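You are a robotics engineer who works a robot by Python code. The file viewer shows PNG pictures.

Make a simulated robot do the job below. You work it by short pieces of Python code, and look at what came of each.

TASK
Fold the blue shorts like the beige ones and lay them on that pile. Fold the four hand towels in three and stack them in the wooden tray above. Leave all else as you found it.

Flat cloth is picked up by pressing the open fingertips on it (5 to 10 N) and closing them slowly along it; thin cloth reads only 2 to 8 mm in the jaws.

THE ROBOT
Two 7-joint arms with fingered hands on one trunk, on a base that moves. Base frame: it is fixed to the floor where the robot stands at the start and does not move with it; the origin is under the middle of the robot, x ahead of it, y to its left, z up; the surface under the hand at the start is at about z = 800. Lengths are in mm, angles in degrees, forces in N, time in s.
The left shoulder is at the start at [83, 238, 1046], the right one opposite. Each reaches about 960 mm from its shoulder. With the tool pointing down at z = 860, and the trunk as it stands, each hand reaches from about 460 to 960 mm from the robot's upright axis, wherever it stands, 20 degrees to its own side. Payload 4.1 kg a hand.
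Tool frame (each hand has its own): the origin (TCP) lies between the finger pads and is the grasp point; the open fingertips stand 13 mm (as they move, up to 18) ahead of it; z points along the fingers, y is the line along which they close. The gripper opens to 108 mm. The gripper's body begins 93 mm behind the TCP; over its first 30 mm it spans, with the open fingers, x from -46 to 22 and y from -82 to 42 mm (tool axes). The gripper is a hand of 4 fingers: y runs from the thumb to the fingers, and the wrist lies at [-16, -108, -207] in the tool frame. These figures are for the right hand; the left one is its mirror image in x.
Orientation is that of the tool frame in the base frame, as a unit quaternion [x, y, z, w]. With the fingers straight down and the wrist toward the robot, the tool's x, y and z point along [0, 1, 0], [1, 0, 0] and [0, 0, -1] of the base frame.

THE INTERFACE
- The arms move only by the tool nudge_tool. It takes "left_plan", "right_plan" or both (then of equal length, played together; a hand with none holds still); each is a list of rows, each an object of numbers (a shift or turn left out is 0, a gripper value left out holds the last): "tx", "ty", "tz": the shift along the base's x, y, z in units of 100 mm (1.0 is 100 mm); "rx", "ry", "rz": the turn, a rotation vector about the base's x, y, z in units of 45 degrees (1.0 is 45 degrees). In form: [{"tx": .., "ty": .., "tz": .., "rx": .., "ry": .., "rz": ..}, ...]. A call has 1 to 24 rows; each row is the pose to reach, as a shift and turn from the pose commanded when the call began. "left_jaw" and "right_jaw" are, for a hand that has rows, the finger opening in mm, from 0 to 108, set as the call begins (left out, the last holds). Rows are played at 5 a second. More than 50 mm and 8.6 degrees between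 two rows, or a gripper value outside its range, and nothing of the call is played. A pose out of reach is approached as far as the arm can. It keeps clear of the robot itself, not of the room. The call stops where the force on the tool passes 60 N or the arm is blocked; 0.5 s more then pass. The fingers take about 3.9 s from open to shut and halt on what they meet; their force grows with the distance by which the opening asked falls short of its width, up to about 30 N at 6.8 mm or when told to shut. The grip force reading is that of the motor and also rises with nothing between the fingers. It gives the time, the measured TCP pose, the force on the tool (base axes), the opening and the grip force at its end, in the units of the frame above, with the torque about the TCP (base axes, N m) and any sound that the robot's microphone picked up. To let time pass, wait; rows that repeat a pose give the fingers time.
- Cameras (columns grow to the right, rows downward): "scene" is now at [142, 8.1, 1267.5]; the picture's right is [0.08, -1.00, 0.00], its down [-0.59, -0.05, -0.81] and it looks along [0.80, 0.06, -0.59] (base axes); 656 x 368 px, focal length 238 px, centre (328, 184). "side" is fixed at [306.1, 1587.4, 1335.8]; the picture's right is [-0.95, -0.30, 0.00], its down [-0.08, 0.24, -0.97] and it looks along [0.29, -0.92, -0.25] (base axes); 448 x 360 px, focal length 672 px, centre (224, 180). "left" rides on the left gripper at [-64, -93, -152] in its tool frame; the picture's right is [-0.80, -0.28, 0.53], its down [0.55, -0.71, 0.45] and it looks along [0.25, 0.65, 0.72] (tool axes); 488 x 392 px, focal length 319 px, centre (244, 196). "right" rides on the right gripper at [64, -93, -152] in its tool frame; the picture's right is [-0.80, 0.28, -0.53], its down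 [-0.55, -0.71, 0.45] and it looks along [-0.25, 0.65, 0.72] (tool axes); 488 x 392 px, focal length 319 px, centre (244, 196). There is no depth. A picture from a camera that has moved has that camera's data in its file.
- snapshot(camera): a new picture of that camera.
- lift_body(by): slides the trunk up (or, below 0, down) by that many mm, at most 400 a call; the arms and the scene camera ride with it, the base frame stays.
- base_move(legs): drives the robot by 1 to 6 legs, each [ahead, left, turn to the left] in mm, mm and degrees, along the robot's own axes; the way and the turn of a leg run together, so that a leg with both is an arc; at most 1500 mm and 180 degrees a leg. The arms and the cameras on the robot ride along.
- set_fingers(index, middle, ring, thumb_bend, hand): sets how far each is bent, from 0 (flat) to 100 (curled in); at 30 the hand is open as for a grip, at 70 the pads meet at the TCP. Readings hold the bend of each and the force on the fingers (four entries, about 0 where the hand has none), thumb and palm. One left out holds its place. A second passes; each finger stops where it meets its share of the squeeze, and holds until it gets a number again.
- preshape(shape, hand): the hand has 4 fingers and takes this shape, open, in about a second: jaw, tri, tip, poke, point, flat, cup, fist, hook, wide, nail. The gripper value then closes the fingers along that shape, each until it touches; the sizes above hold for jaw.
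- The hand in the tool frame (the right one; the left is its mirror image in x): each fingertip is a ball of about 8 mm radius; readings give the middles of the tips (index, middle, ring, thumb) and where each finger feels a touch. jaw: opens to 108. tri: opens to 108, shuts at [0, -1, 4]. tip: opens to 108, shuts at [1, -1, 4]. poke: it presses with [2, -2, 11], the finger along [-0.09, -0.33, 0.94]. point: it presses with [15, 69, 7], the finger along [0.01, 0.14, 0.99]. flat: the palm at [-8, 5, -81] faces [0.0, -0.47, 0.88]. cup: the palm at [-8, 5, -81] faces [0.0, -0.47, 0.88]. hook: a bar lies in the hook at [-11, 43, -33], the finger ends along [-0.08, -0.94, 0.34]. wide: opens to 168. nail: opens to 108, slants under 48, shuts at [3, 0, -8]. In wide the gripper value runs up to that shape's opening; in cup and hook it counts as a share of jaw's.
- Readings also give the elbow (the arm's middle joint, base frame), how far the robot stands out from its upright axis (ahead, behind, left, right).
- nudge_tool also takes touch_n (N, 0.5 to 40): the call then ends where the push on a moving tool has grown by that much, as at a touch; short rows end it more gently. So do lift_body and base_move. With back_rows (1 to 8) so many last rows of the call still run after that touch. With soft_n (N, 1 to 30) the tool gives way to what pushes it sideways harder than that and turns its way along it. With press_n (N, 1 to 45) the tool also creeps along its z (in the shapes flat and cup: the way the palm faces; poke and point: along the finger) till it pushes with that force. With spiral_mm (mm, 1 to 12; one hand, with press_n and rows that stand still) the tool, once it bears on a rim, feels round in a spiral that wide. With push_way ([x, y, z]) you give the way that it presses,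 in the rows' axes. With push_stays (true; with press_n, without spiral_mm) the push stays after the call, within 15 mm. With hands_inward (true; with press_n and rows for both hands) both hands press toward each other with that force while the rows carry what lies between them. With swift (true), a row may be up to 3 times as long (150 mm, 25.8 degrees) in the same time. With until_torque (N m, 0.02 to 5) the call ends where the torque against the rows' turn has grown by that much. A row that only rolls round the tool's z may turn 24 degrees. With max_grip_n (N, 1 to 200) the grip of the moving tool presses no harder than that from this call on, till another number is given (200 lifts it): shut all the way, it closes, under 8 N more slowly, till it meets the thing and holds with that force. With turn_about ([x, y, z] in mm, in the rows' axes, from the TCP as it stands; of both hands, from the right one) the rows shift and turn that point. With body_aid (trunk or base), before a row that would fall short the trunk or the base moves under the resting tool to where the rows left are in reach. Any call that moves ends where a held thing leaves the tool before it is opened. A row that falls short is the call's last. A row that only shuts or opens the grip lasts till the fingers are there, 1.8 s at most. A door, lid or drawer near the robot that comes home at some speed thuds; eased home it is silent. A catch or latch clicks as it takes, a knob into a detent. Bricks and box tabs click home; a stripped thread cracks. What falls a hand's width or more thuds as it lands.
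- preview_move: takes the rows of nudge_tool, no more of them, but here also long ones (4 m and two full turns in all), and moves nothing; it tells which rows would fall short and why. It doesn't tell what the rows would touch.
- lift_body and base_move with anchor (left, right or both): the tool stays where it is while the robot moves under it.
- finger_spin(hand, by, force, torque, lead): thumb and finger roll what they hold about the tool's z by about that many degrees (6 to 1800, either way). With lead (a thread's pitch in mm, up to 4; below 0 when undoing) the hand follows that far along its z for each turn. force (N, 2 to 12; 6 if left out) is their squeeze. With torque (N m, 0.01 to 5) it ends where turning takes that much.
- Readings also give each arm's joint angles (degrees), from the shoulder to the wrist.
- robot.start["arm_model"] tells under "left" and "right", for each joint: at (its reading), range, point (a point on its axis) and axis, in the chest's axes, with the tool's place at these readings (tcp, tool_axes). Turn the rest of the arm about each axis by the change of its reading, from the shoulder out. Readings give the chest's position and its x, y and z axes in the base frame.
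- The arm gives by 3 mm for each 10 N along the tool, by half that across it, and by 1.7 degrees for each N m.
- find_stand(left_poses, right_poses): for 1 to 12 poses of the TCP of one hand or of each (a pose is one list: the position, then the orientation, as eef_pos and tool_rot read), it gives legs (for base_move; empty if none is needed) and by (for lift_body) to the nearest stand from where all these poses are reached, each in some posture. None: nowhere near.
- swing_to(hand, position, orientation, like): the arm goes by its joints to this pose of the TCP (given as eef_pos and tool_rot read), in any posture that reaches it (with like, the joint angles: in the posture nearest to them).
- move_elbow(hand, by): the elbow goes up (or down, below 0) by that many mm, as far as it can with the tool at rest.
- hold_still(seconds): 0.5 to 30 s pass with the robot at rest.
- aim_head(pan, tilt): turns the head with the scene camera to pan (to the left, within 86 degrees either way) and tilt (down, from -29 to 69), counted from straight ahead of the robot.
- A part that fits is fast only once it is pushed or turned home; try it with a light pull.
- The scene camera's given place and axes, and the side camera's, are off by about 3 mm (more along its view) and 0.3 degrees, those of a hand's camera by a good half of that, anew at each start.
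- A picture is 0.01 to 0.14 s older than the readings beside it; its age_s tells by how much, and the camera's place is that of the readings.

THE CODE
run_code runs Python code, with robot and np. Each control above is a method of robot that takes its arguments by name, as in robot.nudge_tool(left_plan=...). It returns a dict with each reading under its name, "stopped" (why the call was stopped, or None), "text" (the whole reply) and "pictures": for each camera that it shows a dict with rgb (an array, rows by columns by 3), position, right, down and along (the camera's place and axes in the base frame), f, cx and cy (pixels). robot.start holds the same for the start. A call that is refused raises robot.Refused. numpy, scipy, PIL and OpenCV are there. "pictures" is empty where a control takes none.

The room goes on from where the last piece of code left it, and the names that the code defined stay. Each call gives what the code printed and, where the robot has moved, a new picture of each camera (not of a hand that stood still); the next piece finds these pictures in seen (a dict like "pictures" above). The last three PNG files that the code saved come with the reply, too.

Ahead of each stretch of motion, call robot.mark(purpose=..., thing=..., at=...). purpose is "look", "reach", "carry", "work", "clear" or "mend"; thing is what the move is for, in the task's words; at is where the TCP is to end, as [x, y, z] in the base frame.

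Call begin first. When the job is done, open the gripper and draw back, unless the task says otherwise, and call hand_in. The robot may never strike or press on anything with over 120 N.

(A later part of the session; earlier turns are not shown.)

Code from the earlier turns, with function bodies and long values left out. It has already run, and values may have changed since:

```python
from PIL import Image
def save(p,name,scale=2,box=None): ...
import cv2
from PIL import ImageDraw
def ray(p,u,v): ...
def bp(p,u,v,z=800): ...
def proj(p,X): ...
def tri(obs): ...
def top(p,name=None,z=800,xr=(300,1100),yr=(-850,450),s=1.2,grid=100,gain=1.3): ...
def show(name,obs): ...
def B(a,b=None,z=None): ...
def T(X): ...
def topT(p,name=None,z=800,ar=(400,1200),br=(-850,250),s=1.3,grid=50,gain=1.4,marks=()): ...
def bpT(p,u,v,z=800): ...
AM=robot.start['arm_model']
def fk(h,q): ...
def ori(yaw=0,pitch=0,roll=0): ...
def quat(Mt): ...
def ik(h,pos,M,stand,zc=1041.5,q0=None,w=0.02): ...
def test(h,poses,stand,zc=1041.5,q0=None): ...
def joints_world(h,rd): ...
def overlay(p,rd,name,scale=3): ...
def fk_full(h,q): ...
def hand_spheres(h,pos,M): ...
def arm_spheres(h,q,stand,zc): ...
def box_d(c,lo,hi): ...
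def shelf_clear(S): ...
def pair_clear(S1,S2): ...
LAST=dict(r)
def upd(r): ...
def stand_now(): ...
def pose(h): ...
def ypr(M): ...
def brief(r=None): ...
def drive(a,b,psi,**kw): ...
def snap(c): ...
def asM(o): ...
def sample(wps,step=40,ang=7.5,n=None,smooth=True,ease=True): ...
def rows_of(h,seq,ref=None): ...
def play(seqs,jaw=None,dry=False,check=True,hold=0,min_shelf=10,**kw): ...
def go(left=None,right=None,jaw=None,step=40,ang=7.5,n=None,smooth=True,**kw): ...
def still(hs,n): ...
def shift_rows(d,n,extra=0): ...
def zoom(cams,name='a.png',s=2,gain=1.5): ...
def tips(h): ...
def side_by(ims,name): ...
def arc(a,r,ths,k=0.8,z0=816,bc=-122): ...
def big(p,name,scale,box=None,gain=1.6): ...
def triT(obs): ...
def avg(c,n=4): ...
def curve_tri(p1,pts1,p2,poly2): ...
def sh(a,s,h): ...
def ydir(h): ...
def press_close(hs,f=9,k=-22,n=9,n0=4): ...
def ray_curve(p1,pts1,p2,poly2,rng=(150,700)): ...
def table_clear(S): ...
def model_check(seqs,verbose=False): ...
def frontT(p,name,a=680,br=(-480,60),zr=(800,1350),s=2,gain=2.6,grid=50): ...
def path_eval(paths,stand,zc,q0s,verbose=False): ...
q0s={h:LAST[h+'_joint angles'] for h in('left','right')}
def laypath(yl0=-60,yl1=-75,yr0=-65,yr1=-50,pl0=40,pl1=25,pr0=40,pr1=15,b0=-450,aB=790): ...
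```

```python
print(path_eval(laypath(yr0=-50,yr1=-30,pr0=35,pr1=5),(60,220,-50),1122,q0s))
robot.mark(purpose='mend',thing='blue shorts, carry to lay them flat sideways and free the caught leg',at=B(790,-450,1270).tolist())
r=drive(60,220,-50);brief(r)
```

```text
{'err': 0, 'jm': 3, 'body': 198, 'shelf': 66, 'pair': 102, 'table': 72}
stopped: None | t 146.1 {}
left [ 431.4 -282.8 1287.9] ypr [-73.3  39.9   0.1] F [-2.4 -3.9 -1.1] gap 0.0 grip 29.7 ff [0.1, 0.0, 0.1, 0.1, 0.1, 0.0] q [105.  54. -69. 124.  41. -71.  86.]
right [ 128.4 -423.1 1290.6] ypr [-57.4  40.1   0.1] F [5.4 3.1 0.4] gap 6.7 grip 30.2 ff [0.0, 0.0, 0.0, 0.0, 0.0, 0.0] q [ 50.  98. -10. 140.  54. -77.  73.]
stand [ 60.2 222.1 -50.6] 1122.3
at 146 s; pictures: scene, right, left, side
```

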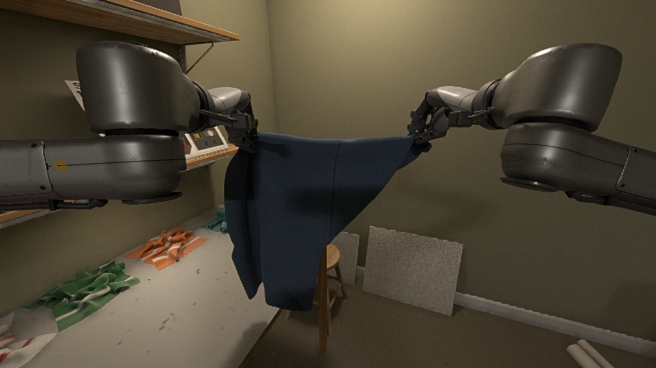

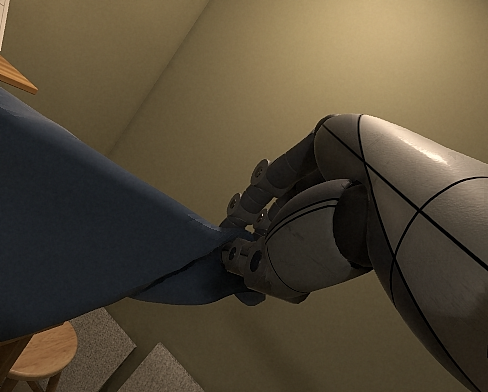

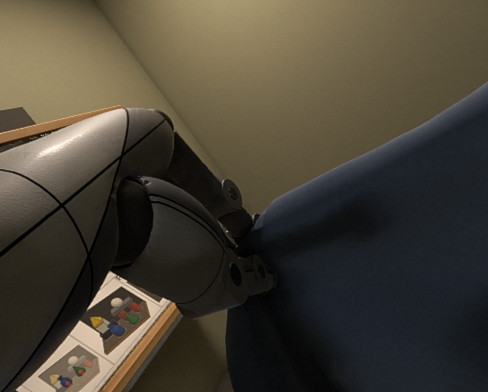

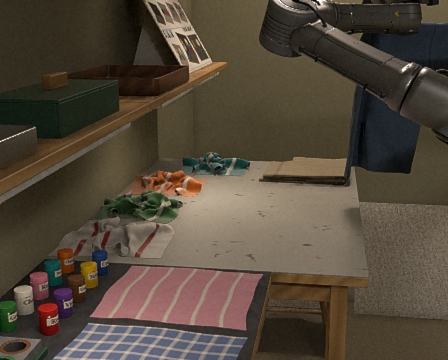

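```python
L=[((790,-440,1282),(-62,40,0))]
Rr=[((482,-440,1394),(-55,35,0))]
r=go(left=L,right=Rr,n=14,hold=2)
brief(r)
r=upd(robot.aim_head(pan=12,tilt=30))
ps=avg('scene',4);big(ps,'s.png',2,gain=2.2)
pd=avg('side',4);big(pd,'d.png',3,(150,0,448,280),gain=2.2)
```

```text
16 rows {'shelf': 152, 'pair': 175, 'table': 325, 'err': 0} reach ok
stopped: None | t 153.1 {}
left [ 792.1 -439.9 1282.3] ypr [-61.8  40.    0.1] F [-3.1 -2.4 -0.7] gap 0.0 grip 30.2 ff [0.0, 0.1, 0.0, 0.1, 0.0, 0.0] q [102.  38. -77.  48.  61. -32.  42.]
right [ 483.9 -439.3 1393.5] ypr [-55.1  35.2  -0.1] F [ 4.3  0.5 -0.6] gap 6.7 grip 29.9 ff [0.0, 0.1, 0.0, 0.0, 0.0, 0.1] q [104.  40. -51.  84.  39. -88.  60.]
stand [ 60.3 222.1 -50.6] 1121.5
at 156 s; pictures: scene, right, left, side, s.png, d.png
```

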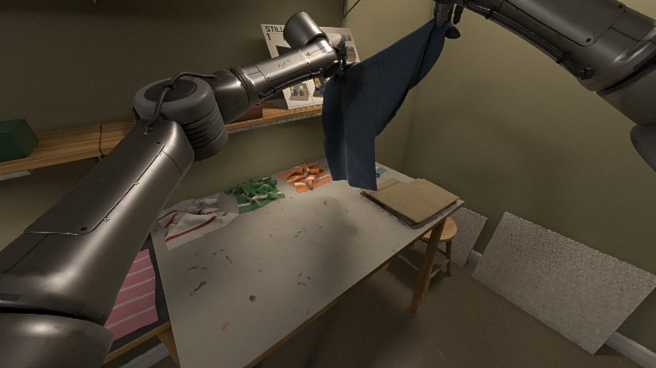

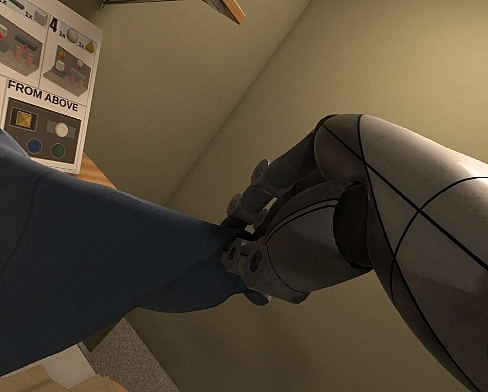

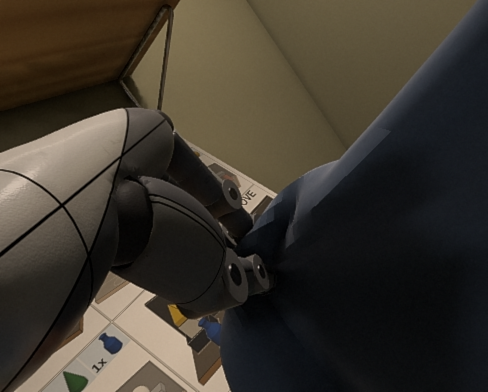

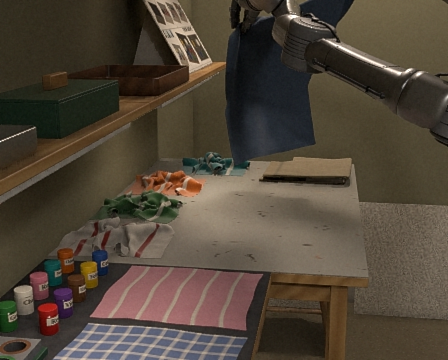

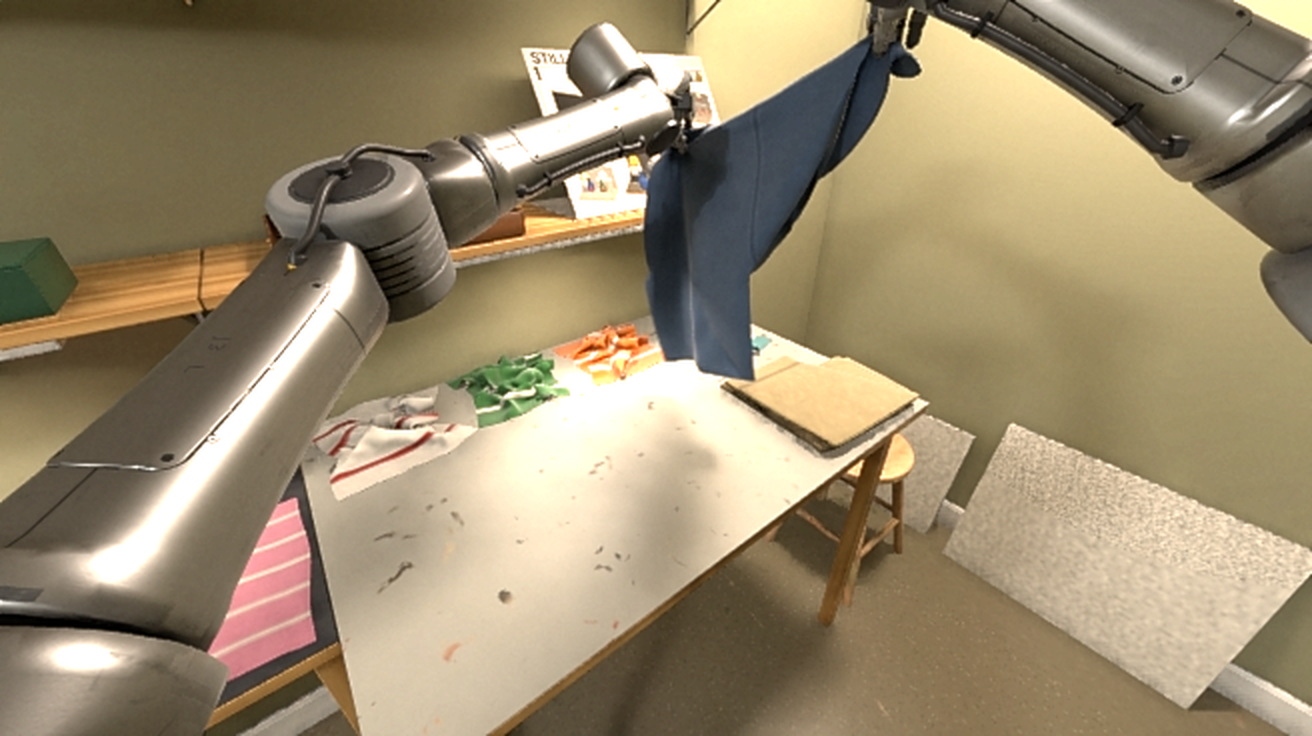

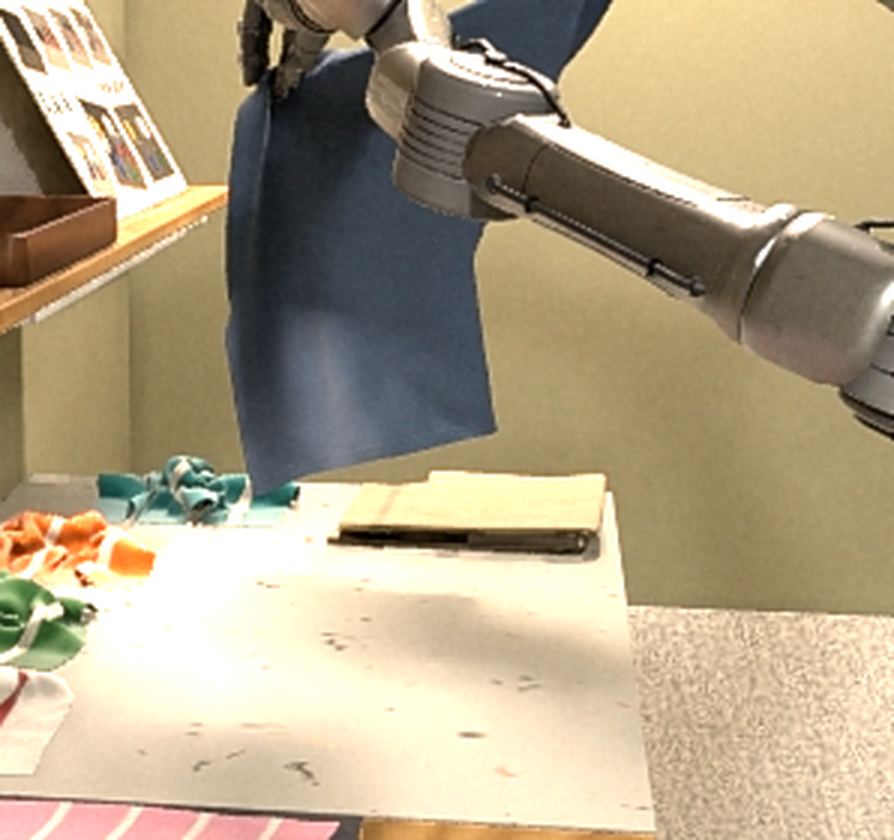

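```python
L=[((790,-370,1232),(-64,39,0)),((790,-170,1030),(-70,34,0)),((790,-30,890),(-75,30,0)),((790,28,832),(-76,28,0)),((790,34,826),(-76,28,0))]
Rr=[((482,-370,1344),(-52,32,0)),((482,-170,1142),(-42,20,0)),((482,-25,998),(-35,11,0)),((480,60,915),(-32,8,0)),((482,144,830),(-30,5,0))]
robot.mark(purpose='mend',thing='blue shorts, lay flat on the table',at=B(790,34,826).tolist())
go(left=L,right=Rr,n=24,dry=True)
```

```text
24 rows {'shelf': 65, 'pair': 89, 'table': 53, 'err': 0} reach ok
at 156 s; pictures: scene, side
```

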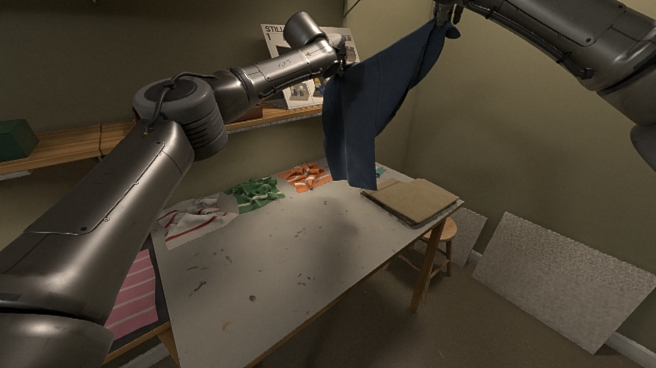

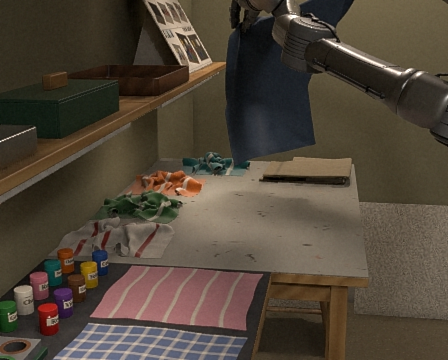

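```python
r=go(left=L,right=Rr,n=24)
brief(r);print(r['left_fingertips'],r['right_fingertips'])
r=upd(robot.aim_head(pan=25,tilt=48))
ps=avg('scene',4);big(ps,'s.png',2,gain=1.8)
topT(ps,'t.png',z=805,ar=(400,1000),br=(-550,250),s=1.6,gain=1.8)
zoom(['left','right'],'h.png',1.5)
```

```text
24 rows {'shelf': 65, 'pair': 89, 'table': 53, 'err': 0} reach ok
stopped: None | t 161.8 {}
left [789.   35.1 827.1] ypr [-76.1  28.3  -0. ] F [-0.7 -1.6  3.7] gap 0.0 grip 29.6 ff [0.0, 0.0, 0.1, 0.0, 0.0, 0.0] q [  7.  82. -35. 104.   4.   3.  69.]
right [481.6 145.5 830.5] ypr [-29.9   5.2   0.2] F [ 2.9 -2.5  2.5] gap 6.9 grip 30.4 ff [0.1, 0.1, 0.0, 0.0, 0.1, 0.0] q [ 95.  -8. -96. 116.  42. -96. 128.]
stand [ 60.3 222.1 -50.6] 1119.9
[[-10.1, 3.5, 5.2], [12.6, 4.1, 5.2], [26.7, -0.2, 1.2], [0.2, -10.1, 4.6]] [[10.0, 17.5, 3.7], [-10.7, 14.3, 2.6], [-27.3, 11.2, 0.8], [3.0, 2.2, 0.7]]
at 164 s; pictures: scene, right, left, side, s.png, t.png, h.png
```

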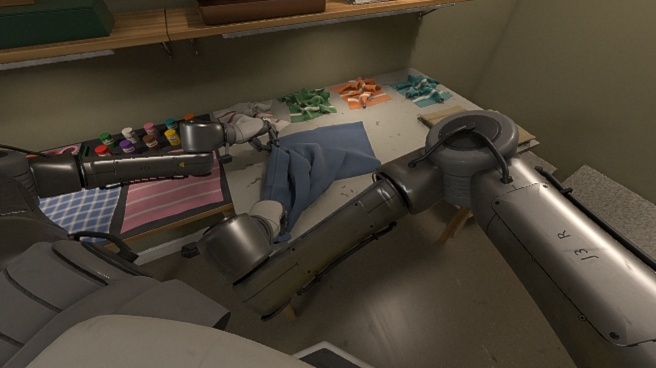

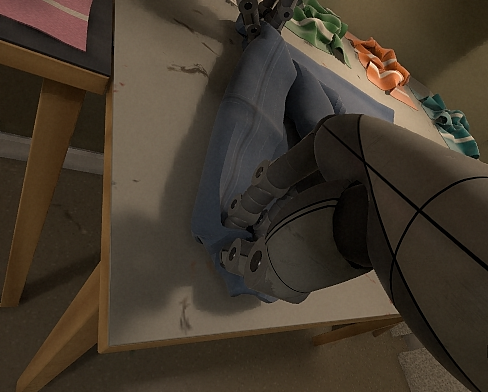

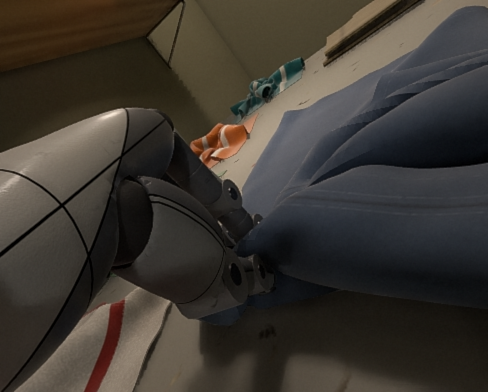

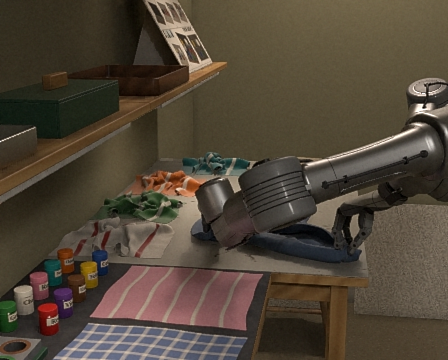

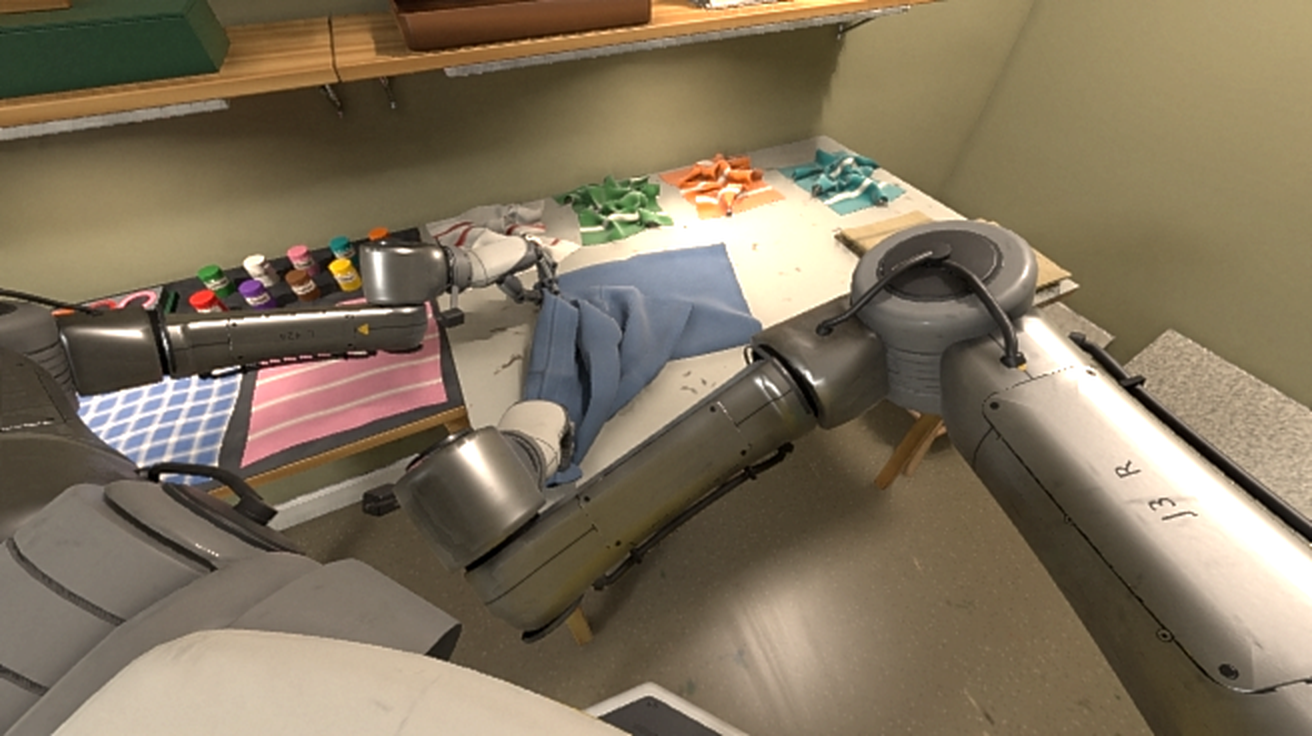

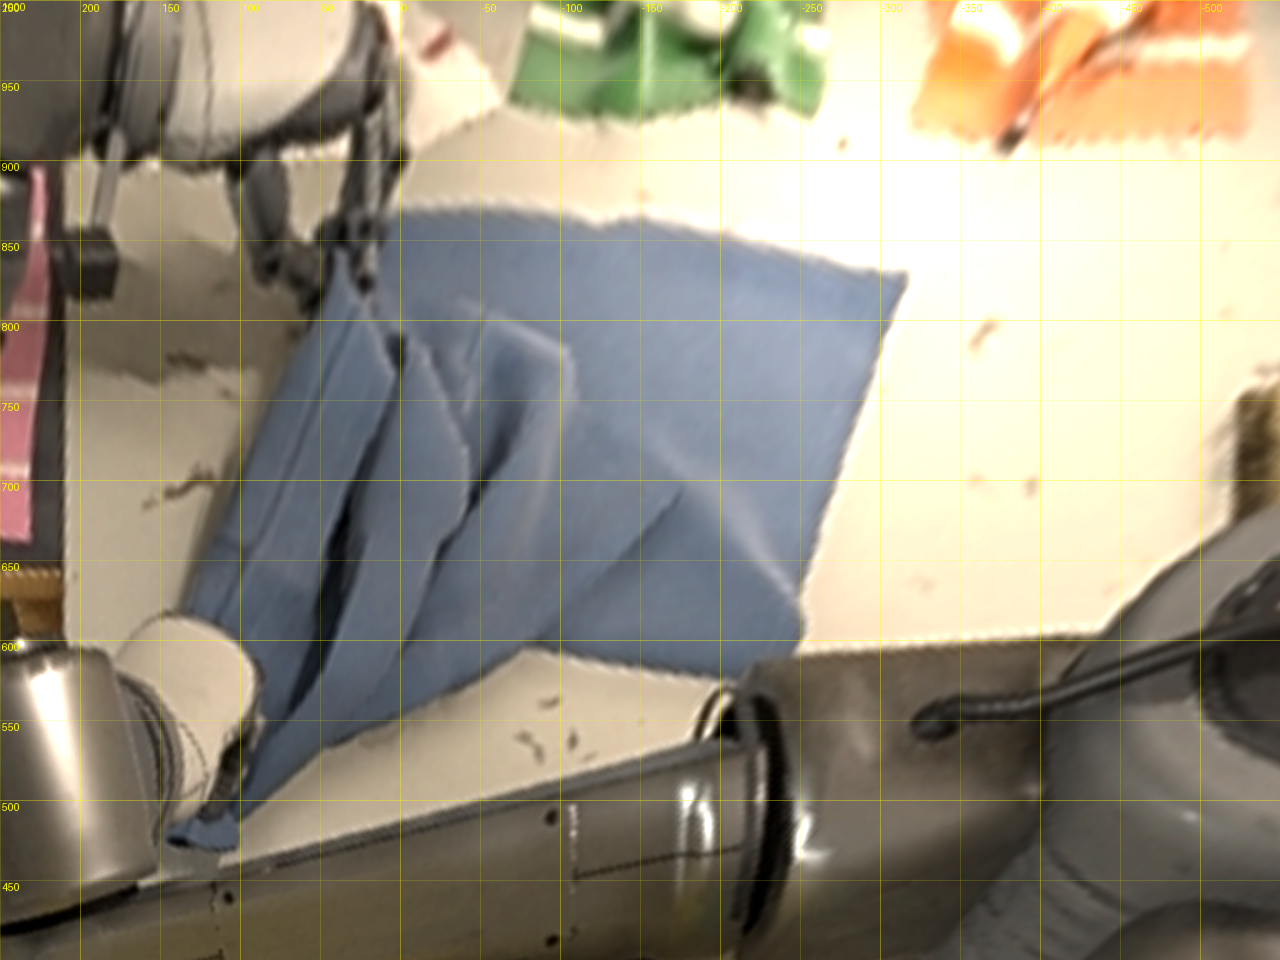

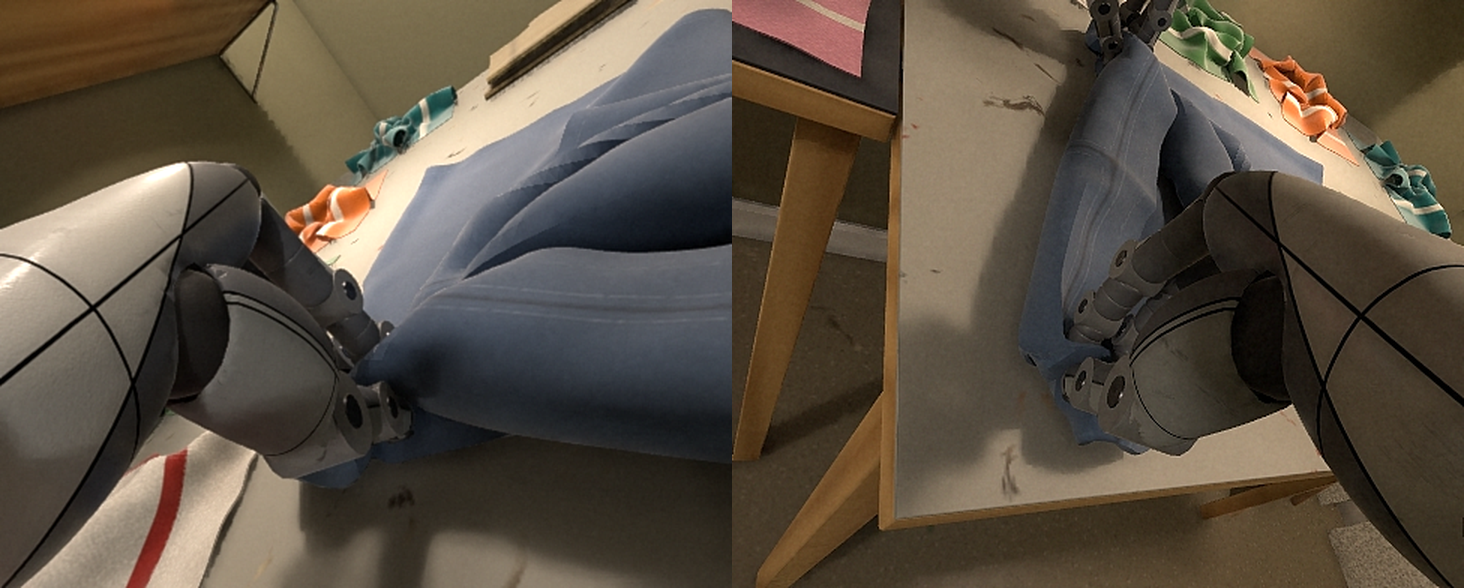

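```python
robot.mark(purpose='clear',thing='blue shorts',at=B(775,110,960).tolist())
r=go(left=[((795,62,828),(-76,26,0))],right=[((476,160,830),(-30,5,0))],jaw=48,n=7,check=False)
brief(r)
r=go(left=[((798,85,865),(-76,22,0)),((770,130,980),(-65,15,0))],right=[((474,168,870),(-30,5,0)),((500,60,1000),(-25,5,0))],n=8)
brief(r)
ps=avg('scene',4);big(ps,'s.png',2,gain=1.8)
topT(ps,'t.png',z=805,ar=(400,1000),br=(-450,250),s=1.8,gain=1.8)
zoom(['left','right'],'h.png',1.5)
```

```text
stopped: None | t 166.5 {}
left [794.7  61.9 826.9] ypr [-76.1  25.7  -0.2] F [ 0.3 -1.7  2.5] gap 48.5 grip 0.1 ff [0.0, 0.0, 0.0, 0.1, 2.0, 0.1] q [  5.  86. -36. 104.   5.   5.  70.]
right [474.8 158.7 829.6] ypr [-29.7   4.6   0. ] F [1.  0.5 1.6] gap 47.5 grip 0.1 ff [0.0, 0.0, 0.0, 0.0, 0.1, 0.1] q [  90.  -10.  -94.  115.   40. -101.  125.]
stand [ 60.3 222.1 -50.6] 1122.8
8 rows {'shelf': 89, 'pair': 66, 'table': 115, 'err': 0} right hand would fall short: row 2 (row 2: the arm would meet the robot's body; short by 28.0 mm and 0.0 degrees; another posture of the arm reaches the last pose; with body_aid the robot looks for a place from which the rows are in reach)
left fingertips at the last pose, as now bent (base frame): [[751.0, 214.0, 984.0], [767.0, 225.0, 984.0], [781.0, 236.0, 988.0], [726.0, 272.0, 968.0]]
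right fingertips at the last pose, as now bent (base frame): [[518.0, 134.0, 998.0], [513.0, 117.0, 998.0], [508.0, 101.0, 1002.0], [454.0, 142.0, 994.0]]
Traceback (most recent call last):
  File "code68", line 4, in <module>
    r=go(left=[((798,85,865),(-76,22,0)),((770,130,980),(-65,15,0))],right=[((474,168,870),(-30,5,0)),((500,60,1000),(-25,5,0))],n=8)
  File "code13", line 72, in go
    return play(sample(w,step,ang,n,smooth),jaw,**kw)
  File "code13", line 56, in play
    if not ok or mc['shelf']<min_shelf: raise RuntimeError('not played')
                                        ^^^^^^^^^^^^^^^^^^^^^^^^^^^^^^^^
RuntimeError: not played
at 167 s; pictures: scene, right, left, side
```

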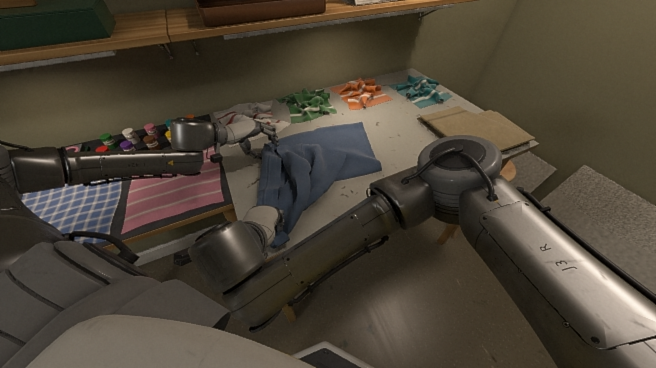

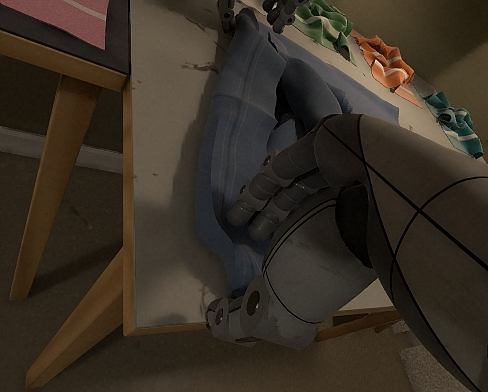

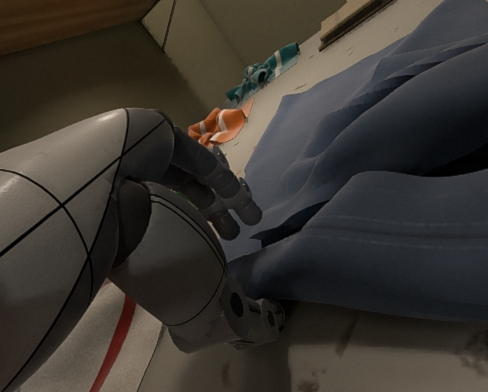

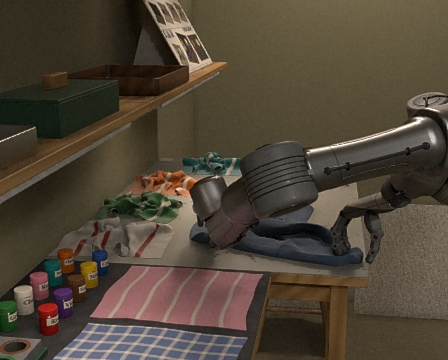

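```python
r=go(left=[((797,70,870),(-76,22,0)),((770,120,990),(-65,15,0))],right=[((482,140,875),(-30,3,0)),((500,-60,1020),(-20,5,0))],n=9)
brief(r)
ps=avg('scene',4);big(ps,'s.png',2,gain=1.8)
topT(ps,'t.png',z=805,ar=(400,1000),br=(-450,250),s=1.8,gain=1.8)
zoom(['left','right'],'h.png',1.5)
```

```text
9 rows {'shelf': 84, 'pair': 93, 'table': 123, 'err': 0} reach ok
stopped: None | t 169.2 {}
left [771.2 119.4 989.3] ypr [-65.1  15.3   0.1] F [-0.4 -1.2 -1.5] gap 48.5 grip 0.0 ff [0.0, 0.0, 0.0, 0.1, 0.0, 0.1] q [ 22. 122. -52. 122.  13.   1.  92.]
right [ 500.8  -59.3 1019.7] ypr [-20.5   5.    0.1] F [ 0.3 -0.3 -1.3] gap 47.2 grip 0.1 ff [0.0, 0.1, 0.1, 0.1, 0.0, 0.1] q [104.  30. -83. 125.  56. -75.  97.]
stand [ 60.3 222.1 -50.6] 1122.2
at 169 s; pictures: scene, right, left, side, s.png, t.png, h.png
```

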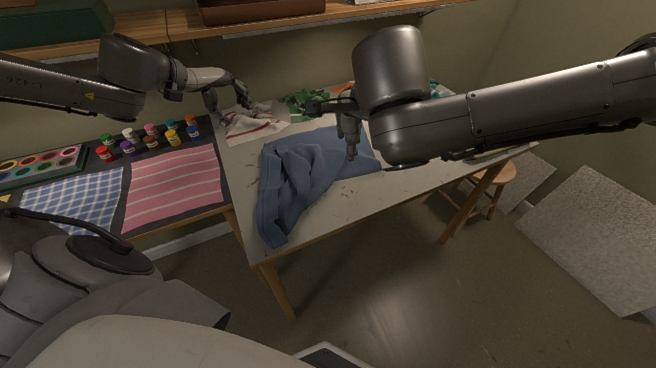

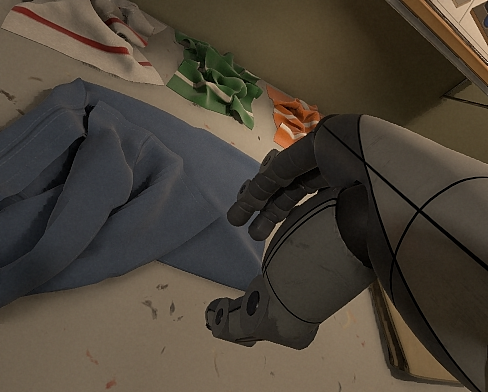

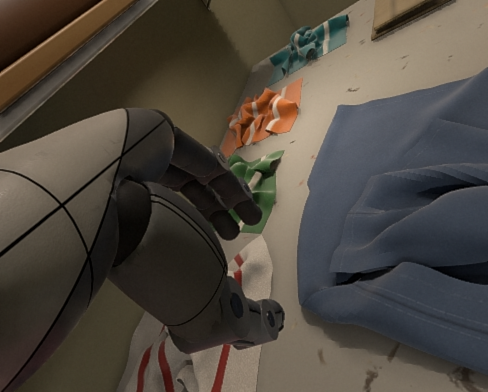

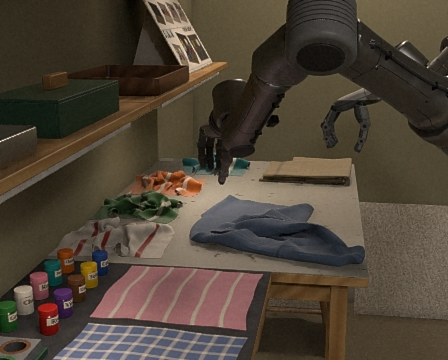

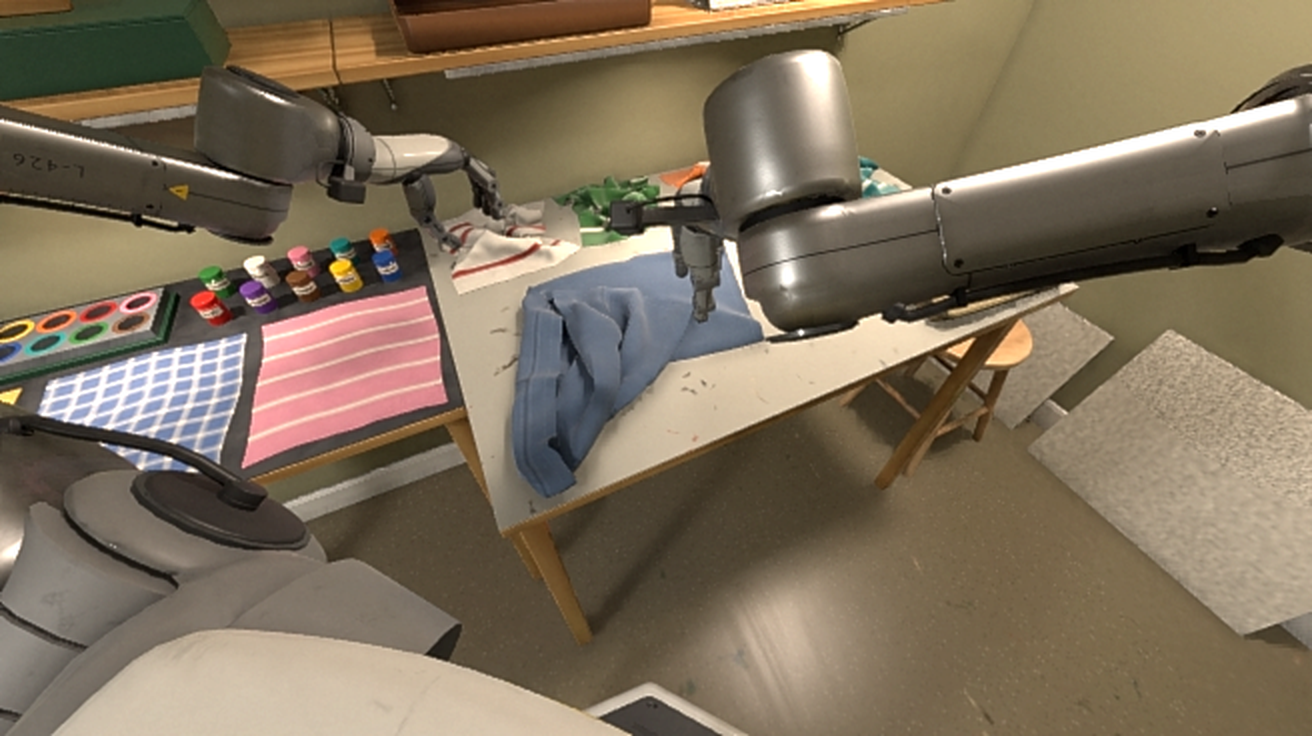

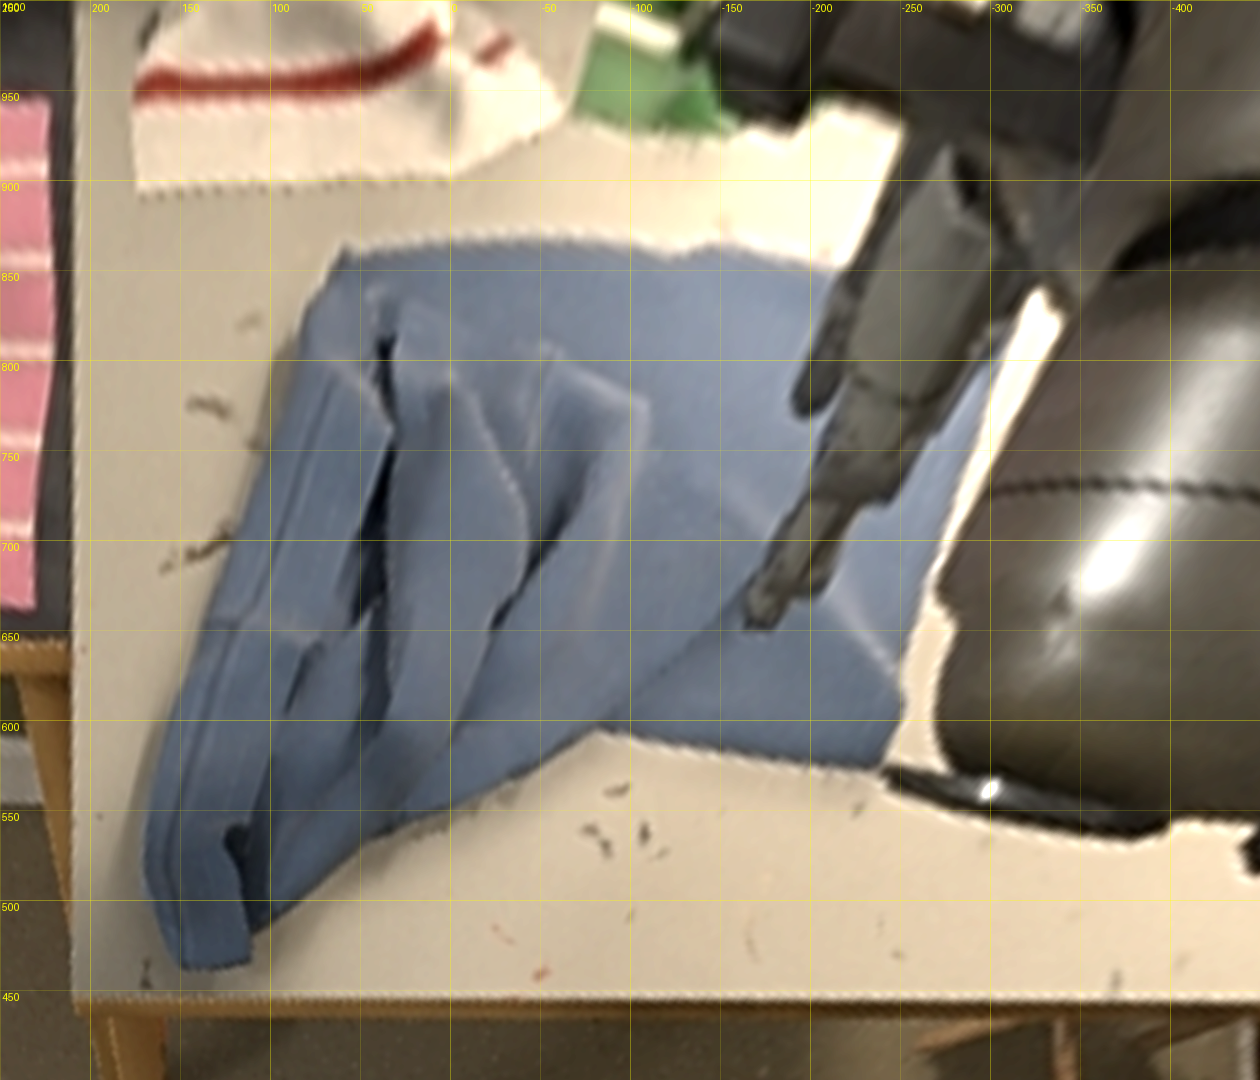

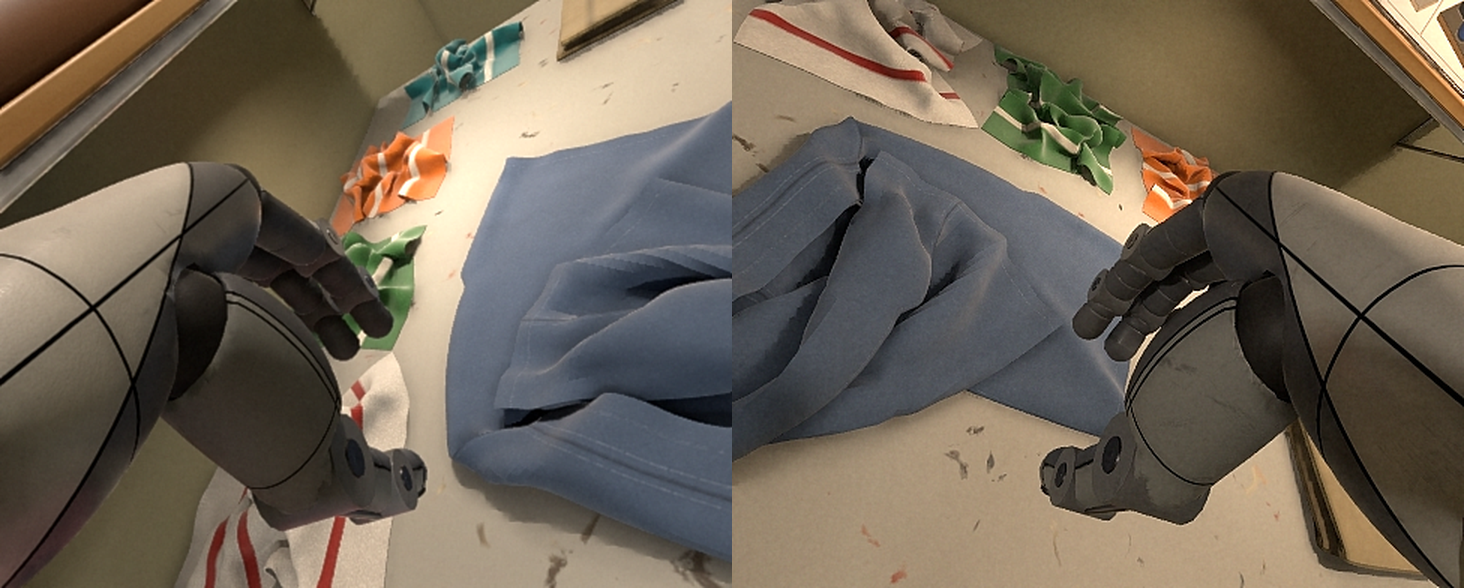

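```python
pl=avg('left',8);pr=avg('right',8);ps=avg('scene',8);pd=avg('side',8)
def enh(p,name,scale,box,lo=None,hi=None):
    x0,y0,x1,y1=box;im=p['rgb'][y0:y1,x0:x1].astype(np.float32)
    g=im.mean(2);blue=(im[...,2]>im[...,0]+8)
    lo=np.percentile(g[blue],1) if lo is None else lo;hi=np.percentile(g[blue],99.8) if hi is None else hi
    im=np.clip((im-lo*.8)/(hi*1.15-lo*.8),0,1)*255
    im=cv2.resize(im.astype(np.uint8),None,fx=scale,fy=scale,interpolation=cv2.INTER_CUBIC)
    I=Image.fromarray(im);d=ImageDraw.Draw(I,'RGBA')
    st=20
    for x in range((x0//st+1)*st,x1,st): d.line([((x-x0)*scale,0),((x-x0)*scale,8)],fill=(255,255,0,255));d.text(((x-x0)*scale+2,8),str(x),fill=(255,0,0,255))
    for y in range((y0//st+1)*st,y1,st): d.line([(0,(y-y0)*scale),(8,(y-y0)*scale)],fill=(255,255,0,255));d.text((10,(y-y0)*scale-5),str(y),fill=(255,0,0,255))
    if name: I.save(name)
    return I
enh(pl,'l.png',5,(280,120,488,380));enh(pr,'r.png',5,(0,60,260,320))
side_by([enh(ps,None,7,(245,125,365,255)),enh(pd,None,4,(180,180,380,280))],'s.png')
```

```text
at 169 s; pictures: l.png, r.png, s.png
```

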